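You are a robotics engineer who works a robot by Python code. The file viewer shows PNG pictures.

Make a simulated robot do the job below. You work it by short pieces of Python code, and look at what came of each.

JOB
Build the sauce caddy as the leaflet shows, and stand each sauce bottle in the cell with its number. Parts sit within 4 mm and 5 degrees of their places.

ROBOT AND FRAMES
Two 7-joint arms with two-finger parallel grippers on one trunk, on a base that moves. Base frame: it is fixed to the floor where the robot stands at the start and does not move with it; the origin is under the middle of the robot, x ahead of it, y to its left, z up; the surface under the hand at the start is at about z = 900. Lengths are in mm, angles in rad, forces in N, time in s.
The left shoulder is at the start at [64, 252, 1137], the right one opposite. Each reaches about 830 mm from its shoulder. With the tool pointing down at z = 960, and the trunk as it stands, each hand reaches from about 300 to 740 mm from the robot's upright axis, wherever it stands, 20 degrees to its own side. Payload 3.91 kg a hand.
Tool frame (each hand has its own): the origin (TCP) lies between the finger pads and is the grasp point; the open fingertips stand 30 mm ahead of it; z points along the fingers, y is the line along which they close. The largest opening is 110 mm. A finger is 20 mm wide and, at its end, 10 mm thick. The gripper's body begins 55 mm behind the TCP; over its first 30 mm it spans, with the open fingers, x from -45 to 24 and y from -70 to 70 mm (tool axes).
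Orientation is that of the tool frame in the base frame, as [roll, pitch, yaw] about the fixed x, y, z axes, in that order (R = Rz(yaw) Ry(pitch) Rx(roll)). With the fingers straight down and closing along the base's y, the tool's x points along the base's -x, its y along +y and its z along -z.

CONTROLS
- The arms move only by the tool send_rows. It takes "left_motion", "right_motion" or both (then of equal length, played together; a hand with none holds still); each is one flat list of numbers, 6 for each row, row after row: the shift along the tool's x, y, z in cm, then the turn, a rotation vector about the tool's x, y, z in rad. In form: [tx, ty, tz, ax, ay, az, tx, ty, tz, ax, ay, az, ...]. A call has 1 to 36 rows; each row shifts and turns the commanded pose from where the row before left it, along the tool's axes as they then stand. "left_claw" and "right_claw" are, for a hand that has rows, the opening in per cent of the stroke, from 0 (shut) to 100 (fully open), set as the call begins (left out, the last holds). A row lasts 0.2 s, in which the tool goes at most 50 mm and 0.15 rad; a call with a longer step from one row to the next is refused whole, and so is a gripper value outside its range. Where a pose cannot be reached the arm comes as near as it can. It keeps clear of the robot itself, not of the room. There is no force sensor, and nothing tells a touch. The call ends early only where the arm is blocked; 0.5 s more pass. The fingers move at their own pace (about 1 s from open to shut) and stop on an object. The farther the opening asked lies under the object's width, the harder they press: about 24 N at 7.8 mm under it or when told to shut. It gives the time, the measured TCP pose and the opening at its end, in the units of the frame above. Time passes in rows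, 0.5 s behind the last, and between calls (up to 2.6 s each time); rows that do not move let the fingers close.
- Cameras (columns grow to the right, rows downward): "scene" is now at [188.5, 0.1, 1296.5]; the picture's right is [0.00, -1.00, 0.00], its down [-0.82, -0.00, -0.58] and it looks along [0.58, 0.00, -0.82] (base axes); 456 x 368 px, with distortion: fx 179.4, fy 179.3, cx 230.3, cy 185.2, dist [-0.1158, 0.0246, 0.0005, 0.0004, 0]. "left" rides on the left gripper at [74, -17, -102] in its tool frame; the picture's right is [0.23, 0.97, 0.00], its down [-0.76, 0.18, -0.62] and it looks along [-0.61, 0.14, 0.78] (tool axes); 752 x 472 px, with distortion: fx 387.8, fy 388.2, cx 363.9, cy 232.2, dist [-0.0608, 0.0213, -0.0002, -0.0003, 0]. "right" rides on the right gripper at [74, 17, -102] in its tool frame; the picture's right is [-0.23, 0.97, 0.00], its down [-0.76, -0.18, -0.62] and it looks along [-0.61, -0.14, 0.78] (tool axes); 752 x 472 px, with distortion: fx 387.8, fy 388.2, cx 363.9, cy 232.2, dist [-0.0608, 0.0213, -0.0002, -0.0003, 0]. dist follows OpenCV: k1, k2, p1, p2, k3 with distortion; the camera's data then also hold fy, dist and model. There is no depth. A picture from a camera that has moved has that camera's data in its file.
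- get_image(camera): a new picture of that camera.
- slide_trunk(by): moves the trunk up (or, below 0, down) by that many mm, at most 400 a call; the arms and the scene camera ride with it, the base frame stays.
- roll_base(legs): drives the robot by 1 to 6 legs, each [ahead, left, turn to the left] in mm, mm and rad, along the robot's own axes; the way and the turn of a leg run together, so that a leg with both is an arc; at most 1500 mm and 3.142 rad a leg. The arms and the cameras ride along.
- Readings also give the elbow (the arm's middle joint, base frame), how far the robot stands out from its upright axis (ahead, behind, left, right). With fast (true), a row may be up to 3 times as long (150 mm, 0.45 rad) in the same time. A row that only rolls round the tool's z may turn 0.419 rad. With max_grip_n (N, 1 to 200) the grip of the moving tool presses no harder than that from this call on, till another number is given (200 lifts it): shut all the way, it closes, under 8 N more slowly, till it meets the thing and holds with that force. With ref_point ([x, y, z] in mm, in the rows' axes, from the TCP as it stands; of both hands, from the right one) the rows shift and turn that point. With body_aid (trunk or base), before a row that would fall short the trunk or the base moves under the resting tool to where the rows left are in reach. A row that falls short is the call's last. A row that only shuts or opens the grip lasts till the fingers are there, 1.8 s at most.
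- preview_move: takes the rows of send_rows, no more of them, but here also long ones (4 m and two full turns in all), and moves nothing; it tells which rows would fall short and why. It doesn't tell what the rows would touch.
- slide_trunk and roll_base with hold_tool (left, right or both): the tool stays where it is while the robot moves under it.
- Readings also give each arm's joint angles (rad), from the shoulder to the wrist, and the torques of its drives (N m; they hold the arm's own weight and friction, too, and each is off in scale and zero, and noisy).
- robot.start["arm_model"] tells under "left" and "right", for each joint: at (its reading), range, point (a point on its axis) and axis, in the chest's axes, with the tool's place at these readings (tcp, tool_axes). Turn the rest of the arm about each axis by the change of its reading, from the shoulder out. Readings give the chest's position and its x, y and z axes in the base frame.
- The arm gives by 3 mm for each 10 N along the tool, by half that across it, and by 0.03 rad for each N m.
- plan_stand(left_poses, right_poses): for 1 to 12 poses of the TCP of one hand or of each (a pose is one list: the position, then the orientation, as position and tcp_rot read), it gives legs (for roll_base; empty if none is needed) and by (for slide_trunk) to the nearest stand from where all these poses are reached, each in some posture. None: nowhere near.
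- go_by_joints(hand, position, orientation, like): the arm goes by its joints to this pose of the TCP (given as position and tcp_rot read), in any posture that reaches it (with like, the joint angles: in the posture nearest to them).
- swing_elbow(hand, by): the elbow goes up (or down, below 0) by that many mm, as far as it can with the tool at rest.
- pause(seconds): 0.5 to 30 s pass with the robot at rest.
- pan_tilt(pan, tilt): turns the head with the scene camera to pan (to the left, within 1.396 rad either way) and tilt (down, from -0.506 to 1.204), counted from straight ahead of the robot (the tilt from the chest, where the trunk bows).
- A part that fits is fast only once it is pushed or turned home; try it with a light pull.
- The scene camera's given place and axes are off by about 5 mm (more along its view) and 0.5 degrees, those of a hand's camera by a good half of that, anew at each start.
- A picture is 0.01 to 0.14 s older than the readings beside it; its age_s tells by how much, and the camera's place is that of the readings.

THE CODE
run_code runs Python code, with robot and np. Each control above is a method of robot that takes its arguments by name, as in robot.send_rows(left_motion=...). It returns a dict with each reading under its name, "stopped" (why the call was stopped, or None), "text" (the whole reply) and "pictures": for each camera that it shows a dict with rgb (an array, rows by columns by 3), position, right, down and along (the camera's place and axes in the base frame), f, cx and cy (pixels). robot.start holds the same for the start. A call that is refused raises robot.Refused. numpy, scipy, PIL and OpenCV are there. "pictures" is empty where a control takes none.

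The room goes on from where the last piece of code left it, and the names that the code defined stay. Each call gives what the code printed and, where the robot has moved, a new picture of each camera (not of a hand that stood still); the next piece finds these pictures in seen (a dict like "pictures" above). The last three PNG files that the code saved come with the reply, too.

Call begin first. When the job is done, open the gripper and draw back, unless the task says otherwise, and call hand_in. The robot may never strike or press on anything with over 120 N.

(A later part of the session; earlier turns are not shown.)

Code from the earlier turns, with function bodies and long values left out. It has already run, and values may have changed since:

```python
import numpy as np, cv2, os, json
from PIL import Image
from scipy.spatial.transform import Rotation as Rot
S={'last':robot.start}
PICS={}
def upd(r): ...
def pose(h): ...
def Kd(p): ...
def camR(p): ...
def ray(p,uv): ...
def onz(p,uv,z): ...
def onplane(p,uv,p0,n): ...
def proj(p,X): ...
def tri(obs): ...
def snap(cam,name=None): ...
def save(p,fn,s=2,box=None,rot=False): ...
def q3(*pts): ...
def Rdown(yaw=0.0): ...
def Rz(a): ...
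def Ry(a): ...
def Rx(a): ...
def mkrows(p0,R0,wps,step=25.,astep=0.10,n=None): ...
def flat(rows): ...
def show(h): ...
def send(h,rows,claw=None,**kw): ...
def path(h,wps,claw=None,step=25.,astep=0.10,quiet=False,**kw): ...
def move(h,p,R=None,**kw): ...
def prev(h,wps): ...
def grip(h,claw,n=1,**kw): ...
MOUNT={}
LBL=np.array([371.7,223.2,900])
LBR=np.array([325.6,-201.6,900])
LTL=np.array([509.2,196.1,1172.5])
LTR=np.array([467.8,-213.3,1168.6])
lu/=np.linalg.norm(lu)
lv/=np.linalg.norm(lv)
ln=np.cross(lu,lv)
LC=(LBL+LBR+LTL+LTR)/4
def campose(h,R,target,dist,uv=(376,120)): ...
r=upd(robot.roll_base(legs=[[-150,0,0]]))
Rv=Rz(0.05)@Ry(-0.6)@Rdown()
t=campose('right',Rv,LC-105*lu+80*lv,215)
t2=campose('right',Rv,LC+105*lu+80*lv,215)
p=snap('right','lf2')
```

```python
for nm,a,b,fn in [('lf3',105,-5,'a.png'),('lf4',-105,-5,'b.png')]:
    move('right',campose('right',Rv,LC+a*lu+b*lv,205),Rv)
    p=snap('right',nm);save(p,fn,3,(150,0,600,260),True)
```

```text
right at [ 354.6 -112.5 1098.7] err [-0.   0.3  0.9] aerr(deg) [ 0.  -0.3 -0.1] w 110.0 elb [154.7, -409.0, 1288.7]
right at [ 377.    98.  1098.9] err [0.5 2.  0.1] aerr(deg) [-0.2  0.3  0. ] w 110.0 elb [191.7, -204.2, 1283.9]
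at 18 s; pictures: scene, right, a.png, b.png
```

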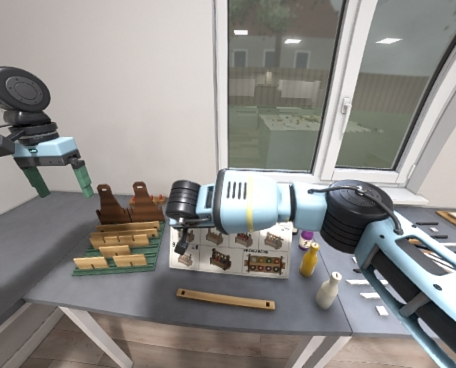

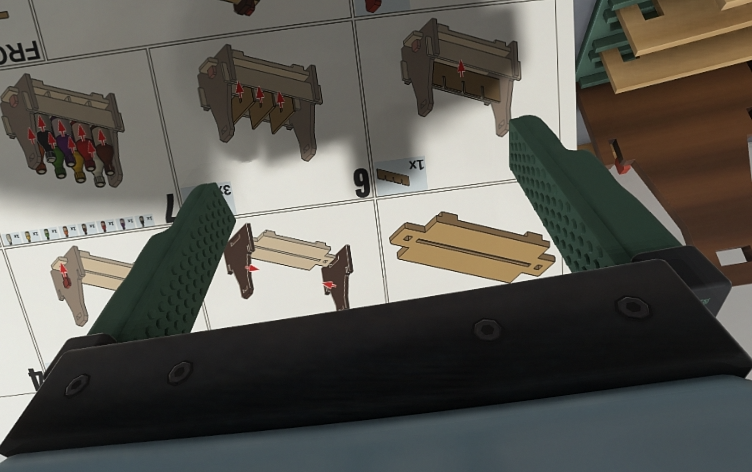

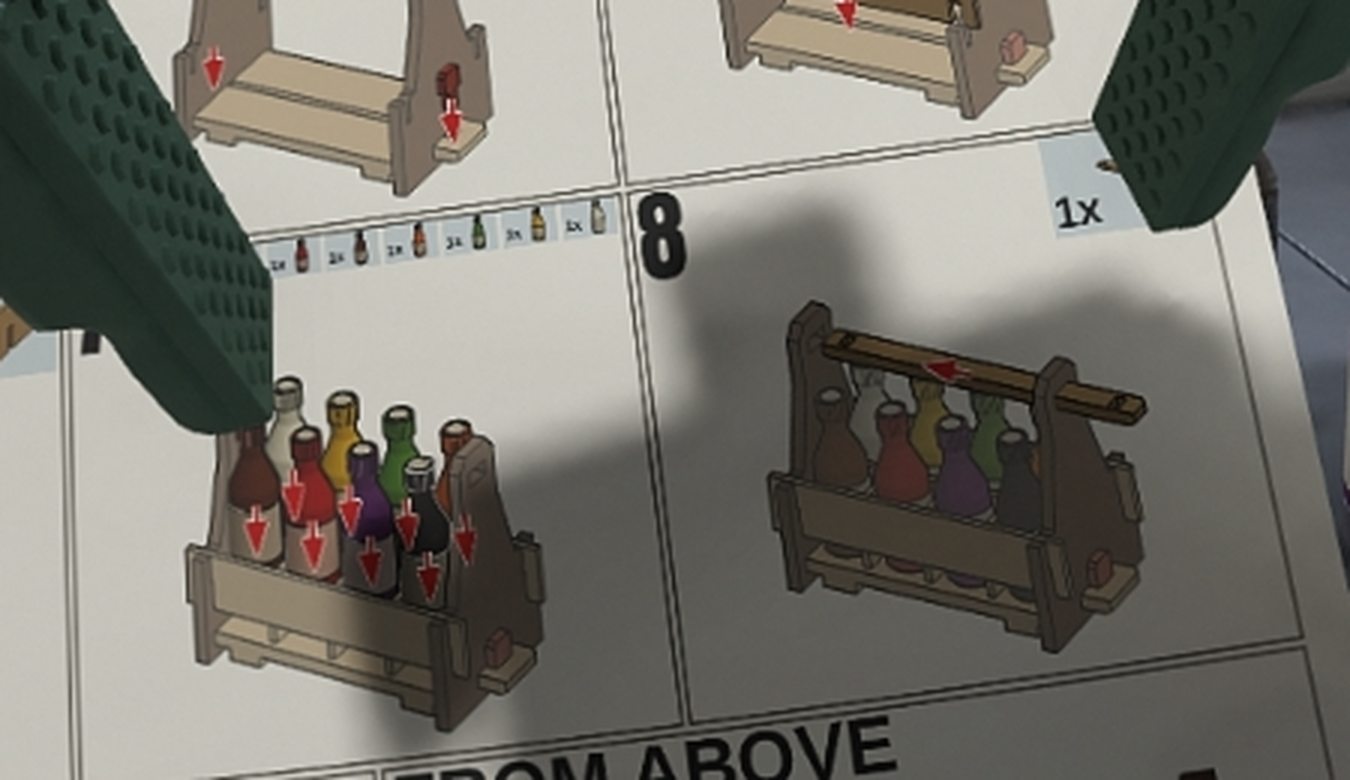

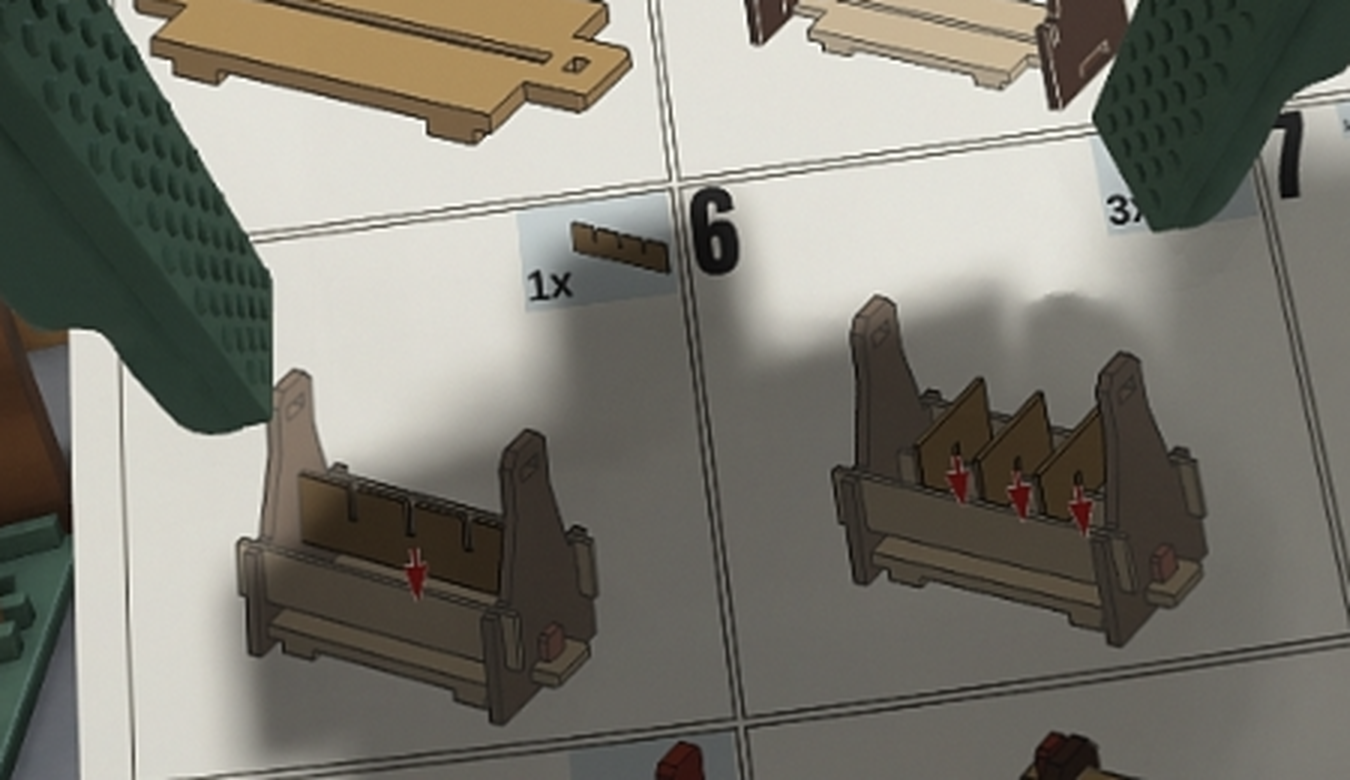

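```python
for nm,a,b,fn in [('lf5',-100,-95,'a.png'),('lf6',0,-95,'b.png'),('lf7',130,-95,'c.png')]:
    move('right',campose('right',Rv,LC+a*lu+b*lv,205),Rv)
    p=snap('right',nm);save(p,fn,3,(150,0,600,260),True)
```

```text
right at [ 333.9   92.9 1019.4] err [-0.7 -2.9  0.5] aerr(deg) [0.4 0.2 0.2] w 110.0 elb [190.2, -209.8, 1245.5]
right at [ 323.2   -4.1 1016.2] err [-1.  -0.4 -2.3] aerr(deg) [ 0.1 -0.4 -0.1] w 110.0 elb [189.5, -303.1, 1250.1]
right at [ 311.1 -133.4 1018.9] err [ 0.4 -0.4  1. ] aerr(deg) [-0.5  0.1 -0.2] w 110.0 elb [144.3, -427.6, 1266.1]
at 22 s; pictures: scene, right, a.png, b.png, c.png
```

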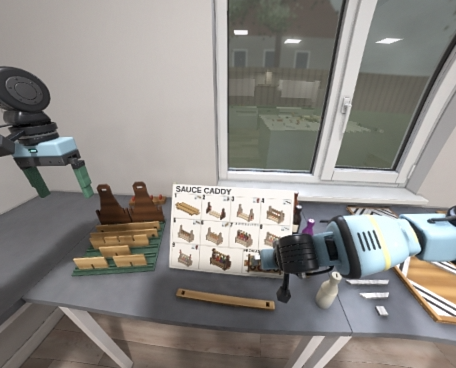

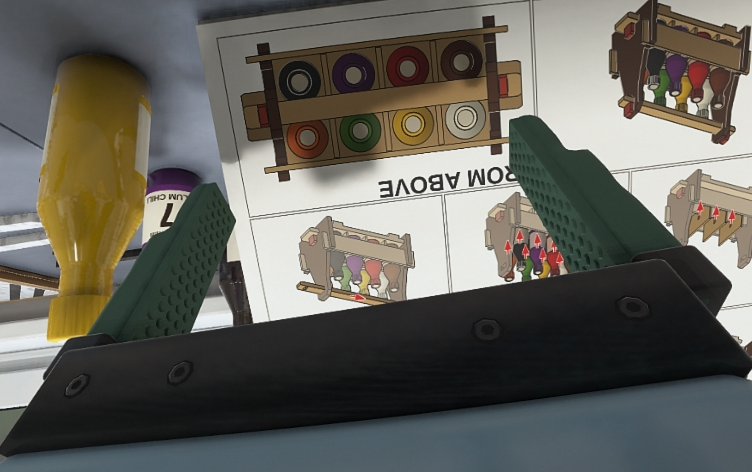

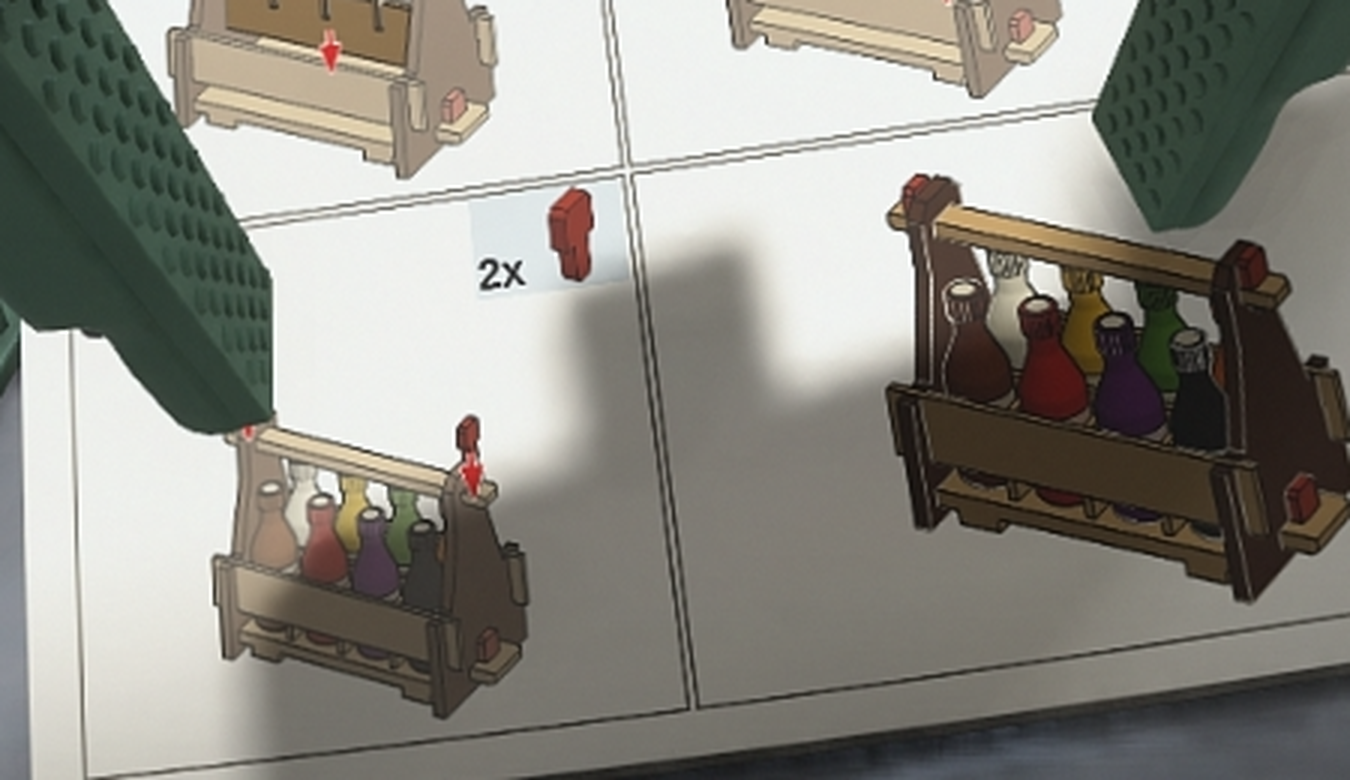

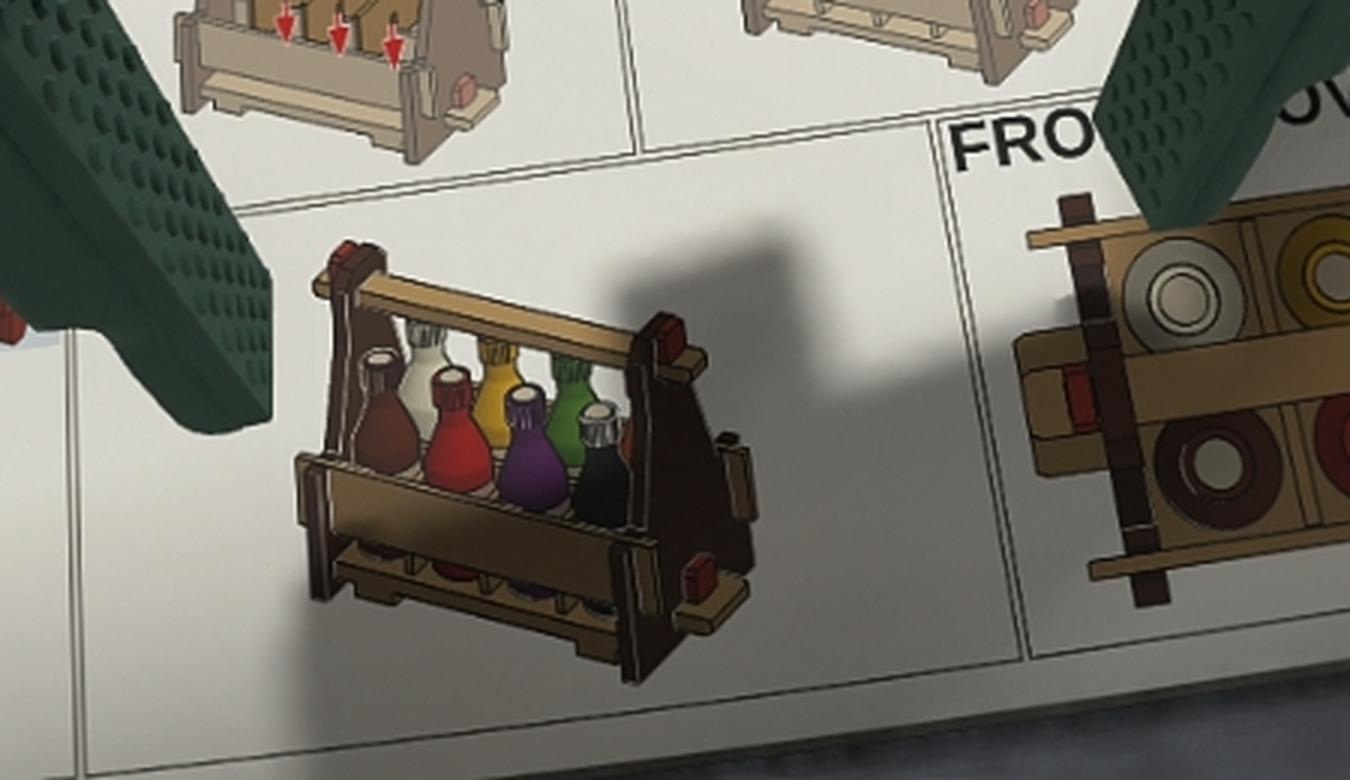

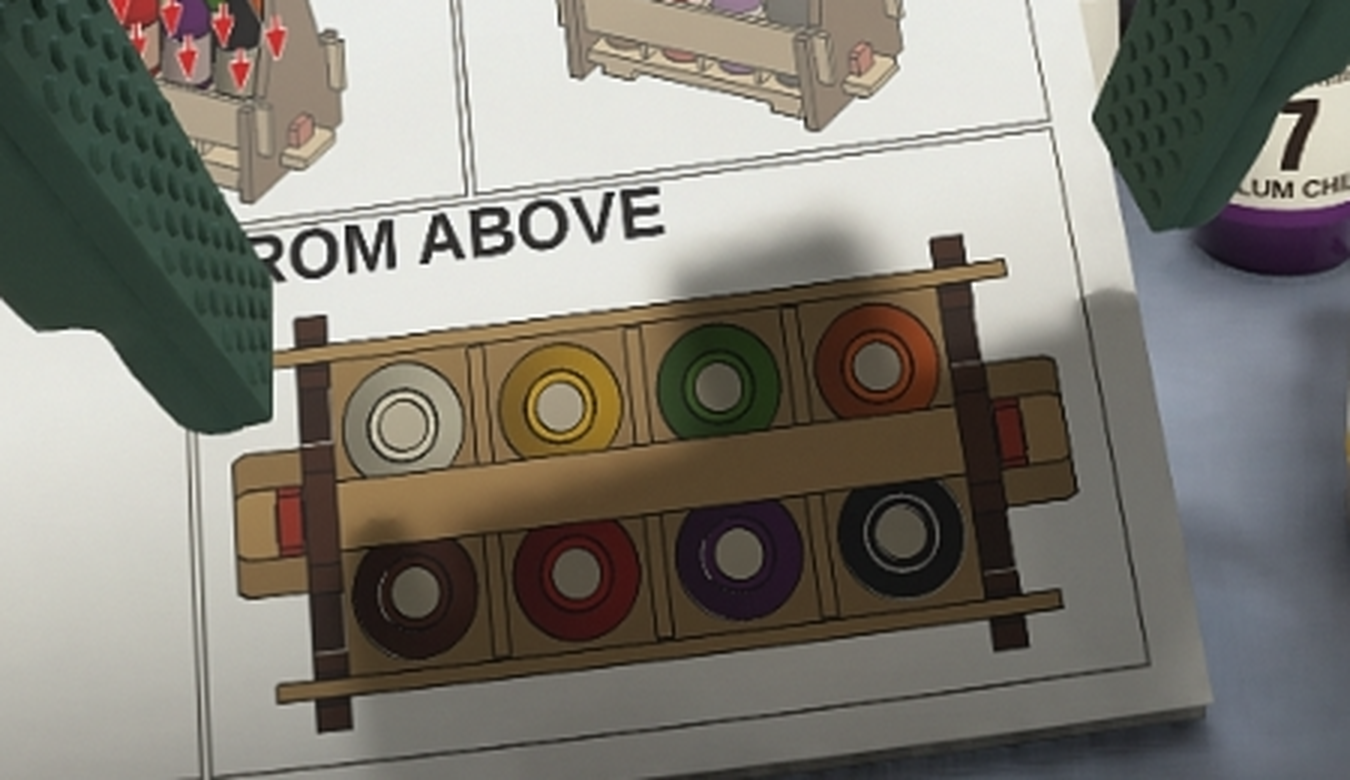

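```python
path('right',[([300,-100,1150],Rv),([300,-100,1330],Rdown())])
p=PICS['b1_scene']
save(p,'a.png',3)
print(onz(p,[(25,301),(150,322),(300,333),(450,341)],900))
```

```text
right at [ 301.1  -98.7 1330.4] err [1.1 1.3 0.4] aerr(deg) [0.3 0.3 0.4] w 110.0 elb [138.4, -341.5, 1419.3]
[[ 224.0594268   659.76099563  900.        ]
 [ 186.80317602  227.90126512  900.        ]
 [ 159.89042281 -189.89641166  900.        ]
 [ 130.39136623 -586.31105076  900.        ]]
at 26 s; pictures: scene, right, a.png
```

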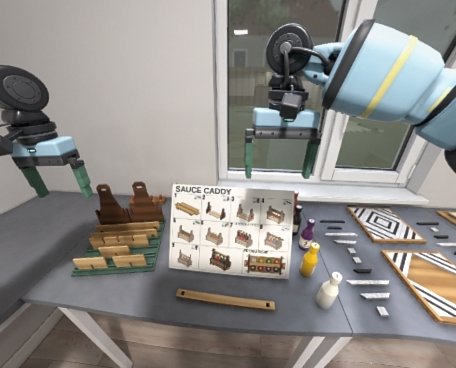

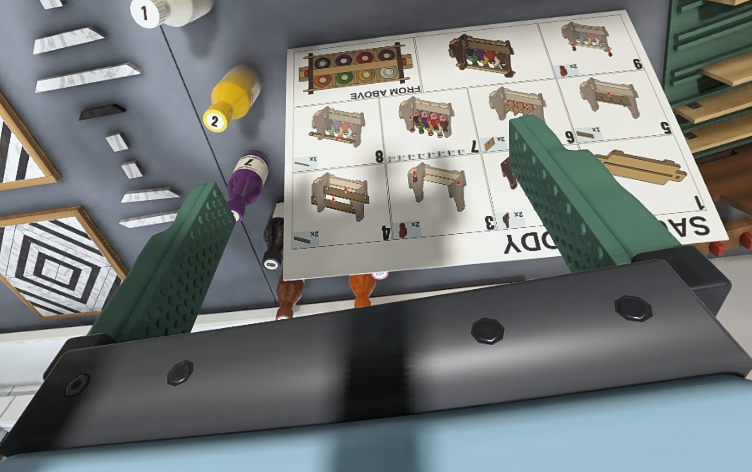

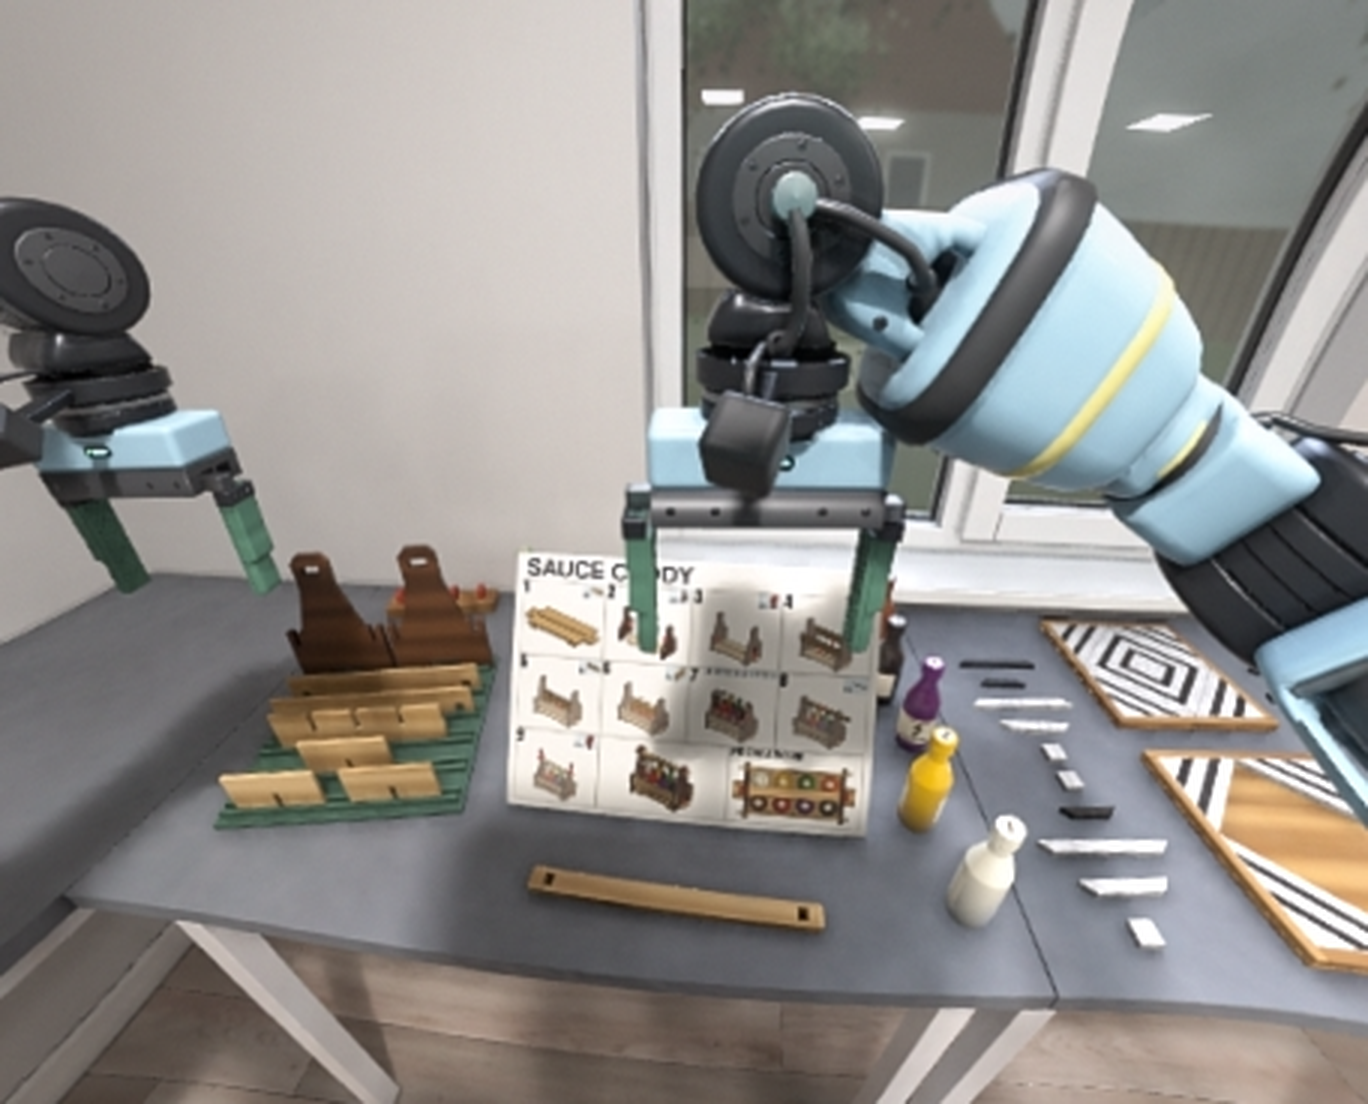

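```python
r=upd(robot.roll_base(legs=[[140,0,0]]));print(r['robot x, y, heading'],r['chest position']);show('right');show('left')
Rs=Ry(0.0)@Rdown()
prev('right',[([580,-100,1290],Rs)])
prev('right',[([620,-100,1260],Rs)])
prev('right',[([580,-100,1290],Ry(0.3)@Rdown())])
```

```text
[-8.0, 1.8, 0.0] [-19.9, 0.3, 1259.1]
right [439.6, -97.6, 1331.6] [3.137, -0.006, -3.134] w 110.0 elbow [278.2, -338.6, 1421.9] q [2.253, 0.358, -1.566, 1.353, -1.101, 1.857, -2.084] t 28.1
left [427.8, 382.7, 1288.2] [3.141, 0.007, -3.14] w 110.1 elbow [131.3, 477.3, 1465.8] q [-0.314, 2.358, 0.571, 1.559, 2.257, -1.543, 0.384] t 28.1
every row is in reach
right hand would fall short: row 5 (row 5: the arm is stretched; short by 34.0 mm and 0.0 rad; no clear posture reaches the last pose from here; it does with the base 100.0 mm ahead and 0.0 to the left; it does with the tool turned by [0.367, -0.367, 0.0] rad about the base axes; with body_aid the robot looks for a place from which the rows are in reach)
right hand would fall short: row 3, 4 (row 3: joint 6 at its end (1 is at the shoulder); short by 9.0 mm and 0.017 rad; no clear posture reaches the last pose from here; it does with the base 200.0 mm ahead and 0.0 to the left; with body_aid the robot looks for a place from which the rows are in reach)
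at 28 s; pictures: scene, right, left
```

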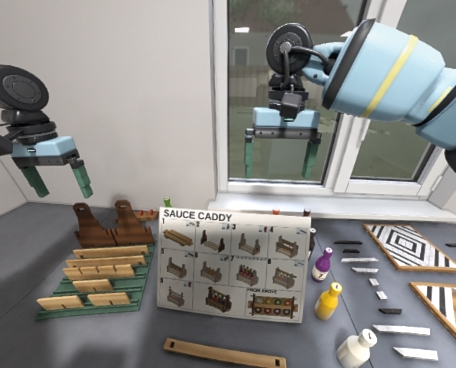

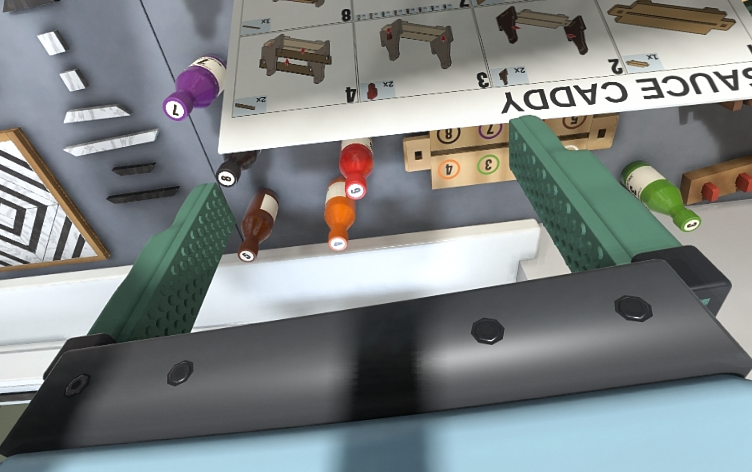

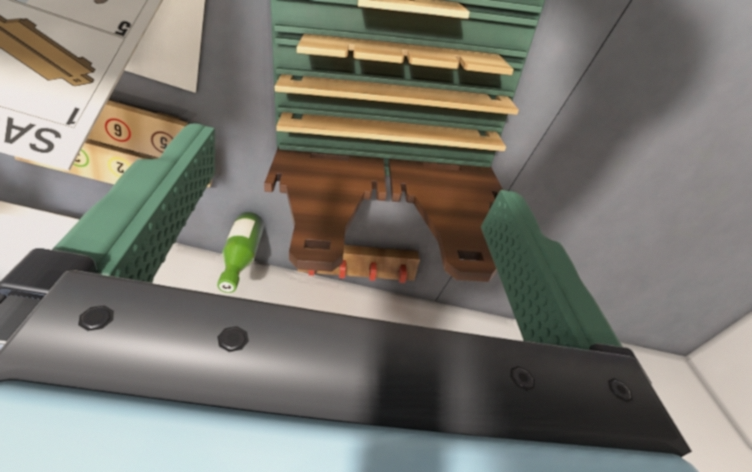

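```python
for k in seen: PICS['b2_'+k]=seen[k]
move('right',[575,-150,1290],Rdown())
p=snap('right','sv1');save(p,'a.png',2,(0,0,752,330),True)
prev('right',[([540,30,1290],Rdown(0.3))])
```

```text
right at [ 574.4 -152.  1288. ] err [-0.6 -2.  -2. ] aerr(deg) [-0.1 -0.1 -0. ] w 110.0 elb [306.4, -270.4, 1383.5]
right hand would fall short: row 4 (row 4: the arm would meet the robot's body; short by 35.0 mm and 0.052 rad; no clear posture reaches the last pose from here; it does with the base 100.0 mm ahead and 0.0 to the left; it does with the tool turned by [0.471, -0.244, 0.0] rad about the base axes; with body_aid the robot looks for a place from which the rows are in reach)
at 30 s; pictures: scene, right, a.png
```

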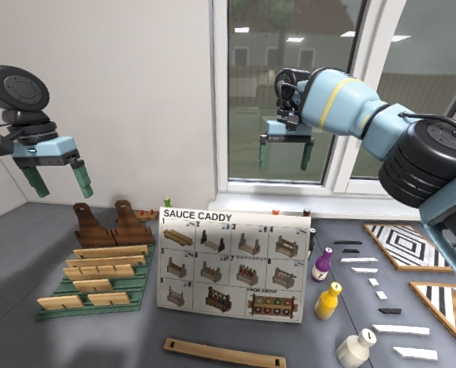

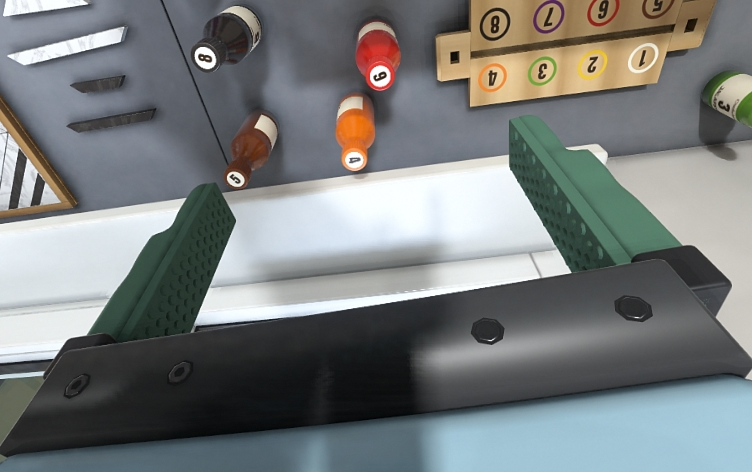

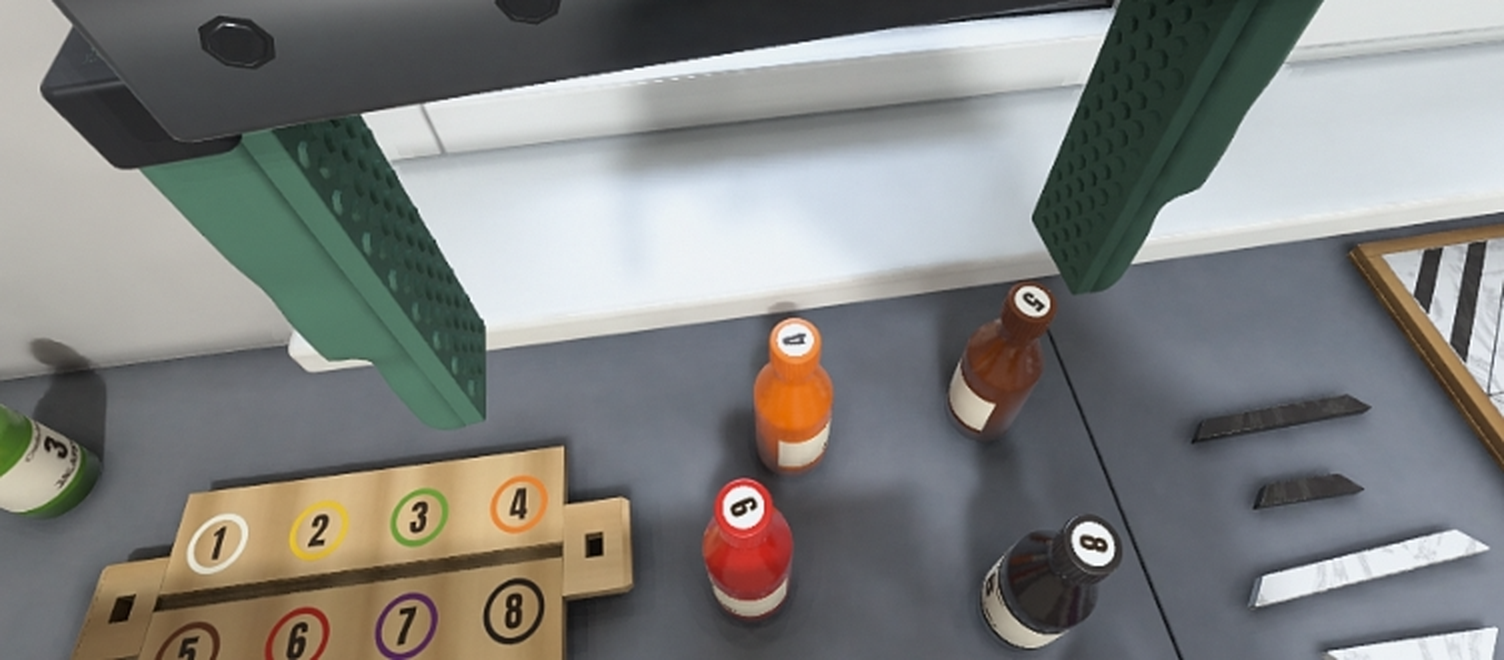

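```python
def ortho(p,z,xr,yr,s=2.0,grid=50,fn=None,frame=None):
    # top-down picture: up = +x, left = +y
    xs=np.arange(xr[1],xr[0],-1/s);ys=np.arange(yr[1],yr[0],-1/s)
    X,Y=np.meshgrid(xs,ys,indexing='ij')
    P=np.stack([X,Y,np.full_like(X,z)],-1).reshape(-1,3)
    if frame is not None: P=P@frame[1].T+frame[0]
    im=sample(p,P,X.shape)
    if grid:
        ov=im.copy()
        for x in np.arange(np.ceil(xr[0]/grid)*grid,xr[1]+1e-6,grid):
            r=int(round((xr[1]-x)*s));cv2.line(ov,(0,r),(im.shape[1],r),(0,255,255),1);cv2.putText(im,'%d'%x,(2,r-2),0,0.45,(255,255,0),1)
        for y in np.arange(np.ceil(yr[0]/grid)*grid,yr[1]+1e-6,grid):
            c=int(round((yr[1]-y)*s));cv2.line(ov,(c,0),(c,im.shape[0]),(0,255,255),1);cv2.putText(im,'%d'%y,(c+2,12),0,0.45,(255,255,0),1)
        m=(ov==np.array([0,255,255])).all(-1);im[m]=(0.65*im[m]+0.35*np.array([0,255,255])).astype(np.uint8)
    if fn: Image.fromarray(im).save(fn)
    return im
def sample(p,P,shape):
    Xc=(P-p['position'])@camR(p);K,d=Kd(p)
    z=np.maximum(Xc[:,2],1e-3);x=Xc[:,0]/z;y=Xc[:,1]/z;r2=x*x+y*y
    f=1+d[0]*r2+d[1]*r2*r2
    xd=x*f+2*d[2]*x*y+d[3]*(r2+2*x*x);yd=y*f+d[2]*(r2+2*y*y)+2*d[3]*x*y
    u=(K[0,0]*xd+K[0,2]);v=(K[1,1]*yd+K[1,2]);bad=(r2>5)|(Xc[:,2]<1);u[bad]=-10
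    return cv2.remap(np.ascontiguousarray(p['rgb']),u.reshape(shape).astype(np.float32),v.reshape(shape).astype(np.float32),cv2.INTER_CUBIC)
move('right',[440,-200,1300],Rdown())
move('left',[540,280,1290],Rdown(-0.7))
p=snap('left','sv2');save(p,'a.png',2,(0,0,752,330),True)
ortho(PICS['sv1'],920,(500,850),(-400,350),1.8,fn='b.png');
ortho(PICS['sv2'],900,(350,850),(-100,600),1.8,fn='c.png');
```

```text
right at [ 441.6 -199.5 1302.2] err [1.6 0.5 2.2] aerr(deg) [-0.1 -0.2 -0. ] w 110.0 elb [245.5, -421.8, 1406.0]
left at [ 533.3  285.9 1287.8] err [-6.7  5.9 -2.2] aerr(deg) [ 0.2 -0.1  2.5] w 110.1 elb [268.3, 409.0, 1376.0]
at 34 s; pictures: scene, right, left, a.png, b.png, c.png
```

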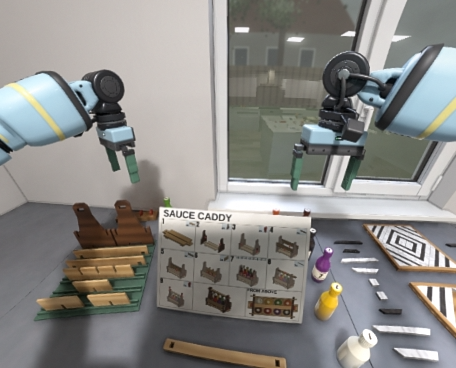

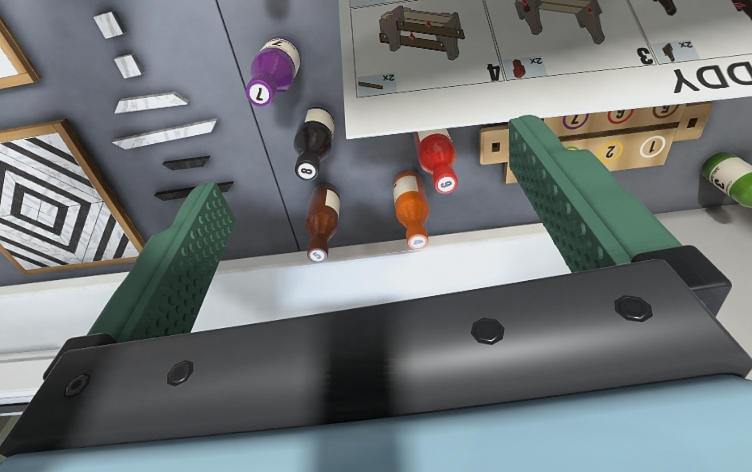

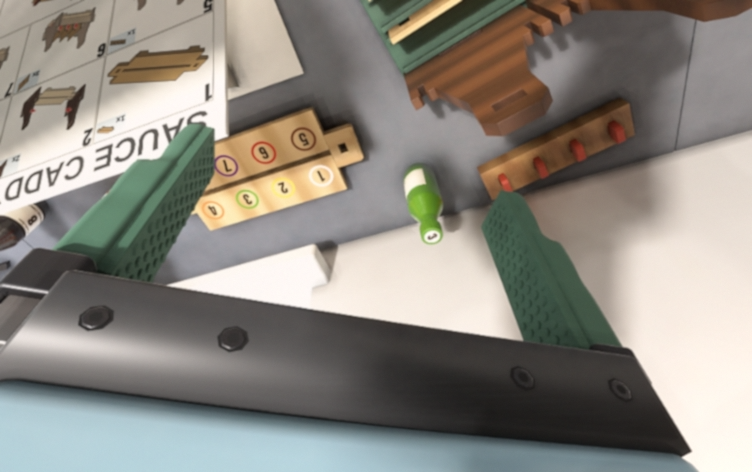

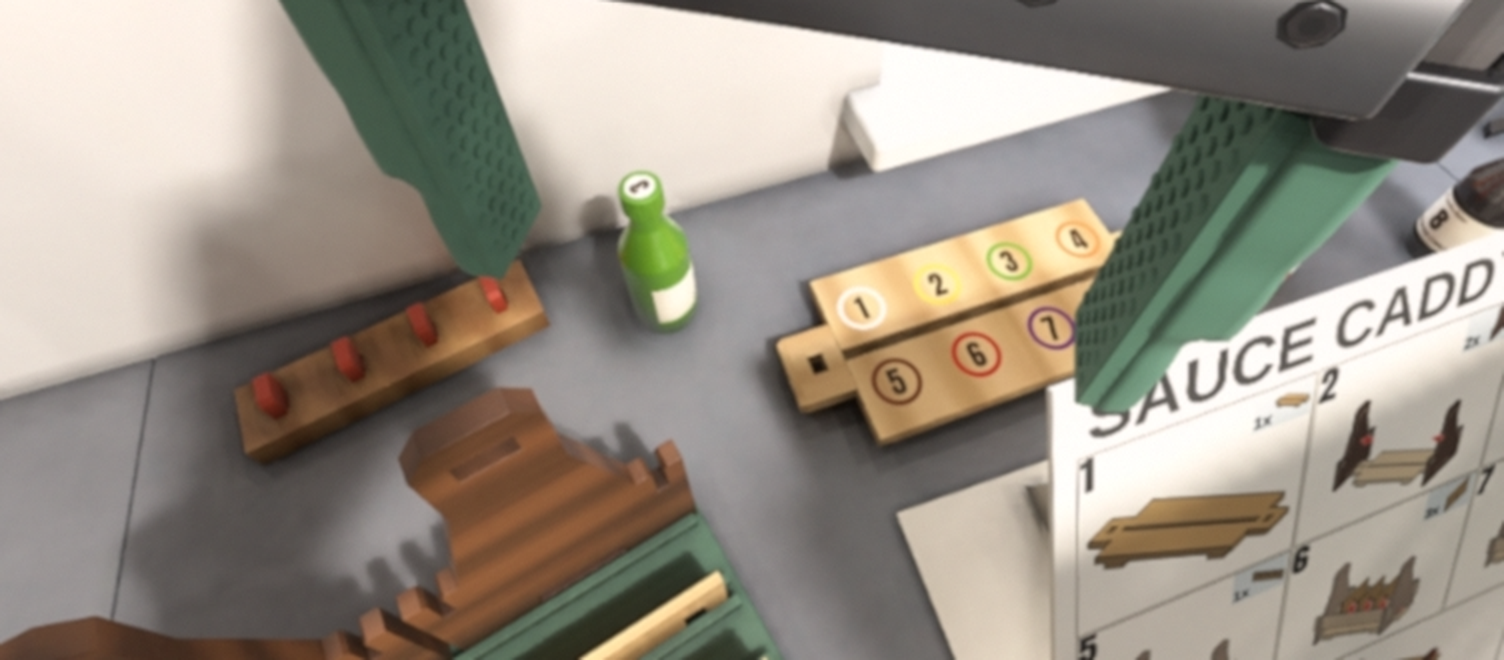

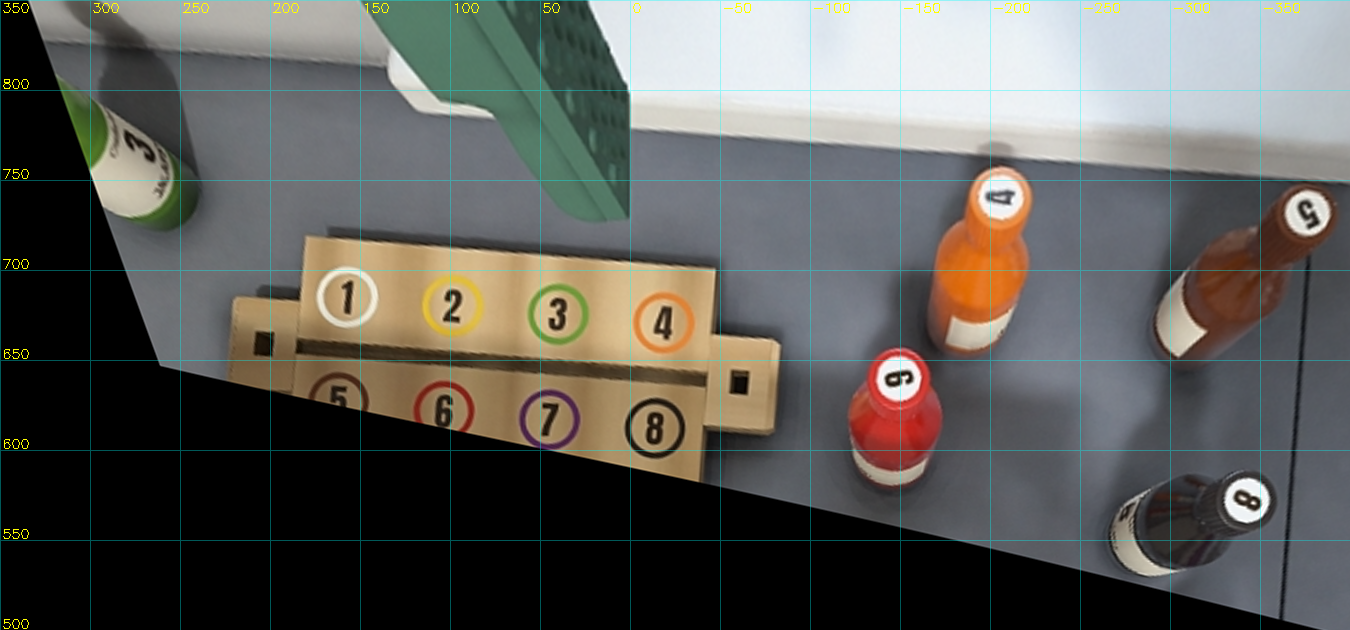

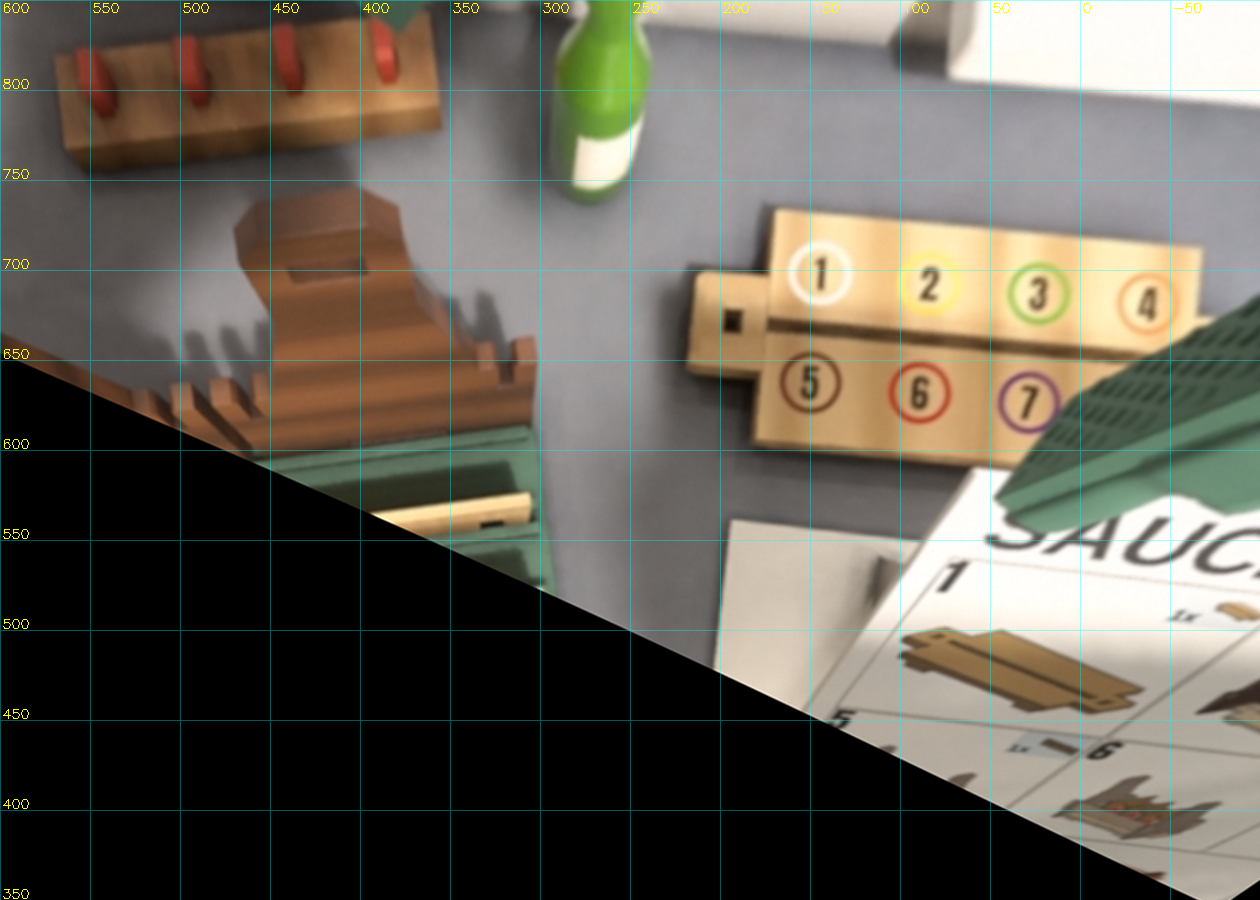

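```python
import time
AM=robot.start['arm_model']
def rotm(a,t):
    a=np.array(a,float);a/=np.linalg.norm(a);K=np.array([[0,-a[2],a[1]],[a[2],0,-a[0]],[-a[1],a[0],0]])
    return np.eye(3)+np.sin(t)*K+(1-np.cos(t))*K@K
def chest():
    r=S['last'];return np.array(r['chest position']),np.array(r['chest axes']).T
def fk(h,q,ch=None):
    m=AM[h];c,C=ch or chest()
    R=C.copy();t=c.copy();pts=[];axs=[]
    for i in range(7):
        P=np.array(m['point'][i]);pts.append(R@P+t);axs.append(R@np.array(m['axis'][i]))
        Ri=rotm(m['axis'][i],q[i]-m['at'][i]);t=t+R@(P-Ri@P);R=R@Ri
    return R@np.array(m['tcp'])+t,R@np.array(m['tool_axes']).T,np.array(pts),np.array(axs)
for h in ('left','right'):
    p,R,pts,_=fk(h,S['last'][h+'_joint angles']);pm,Rm=pose(h)
    print(h,p-pm,Rot.from_matrix(R@Rm.T).as_rotvec(),pts.round(0),S['last'][h+'_elbow'])
r=upd(robot.pan_tilt(pan=1.1,tilt=0.45))
p=snap('scene','sL2');save(p,'a.png',3)
ortho(p,900,(-400,1000),(200,1400),0.8,100,'b.png');
```

```text
left [ 0.29014858  1.11796227 -0.69090662] [0.00012644 0.00018063 0.00073994] [[1.000e+00 1.820e+02 1.254e+03]
 [1.000e+00 2.520e+02 1.254e+03]
 [7.700e+01 3.070e+02 1.289e+03]
 [2.700e+02 4.100e+02 1.375e+03]
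 [3.630e+02 3.890e+02 1.413e+03]
 [5.330e+02 2.860e+02 1.477e+03]
 [5.330e+02 2.870e+02 1.422e+03]] [268.3, 409.0, 1376.0]
right [ 1.2891215   0.53322487 -1.33351878] [ 0.00276185 -0.00273448 -0.00238407] [[   2. -182. 1254.]
 [   2. -252. 1254.]
 [  70. -310. 1298.]
 [ 247. -421. 1405.]
 [ 324. -362. 1441.]
 [ 444. -199. 1490.]
 [ 444. -198. 1435.]] [245.5, -421.8, 1406.0]
at 36 s; pictures: scene, a.png, b.png
```

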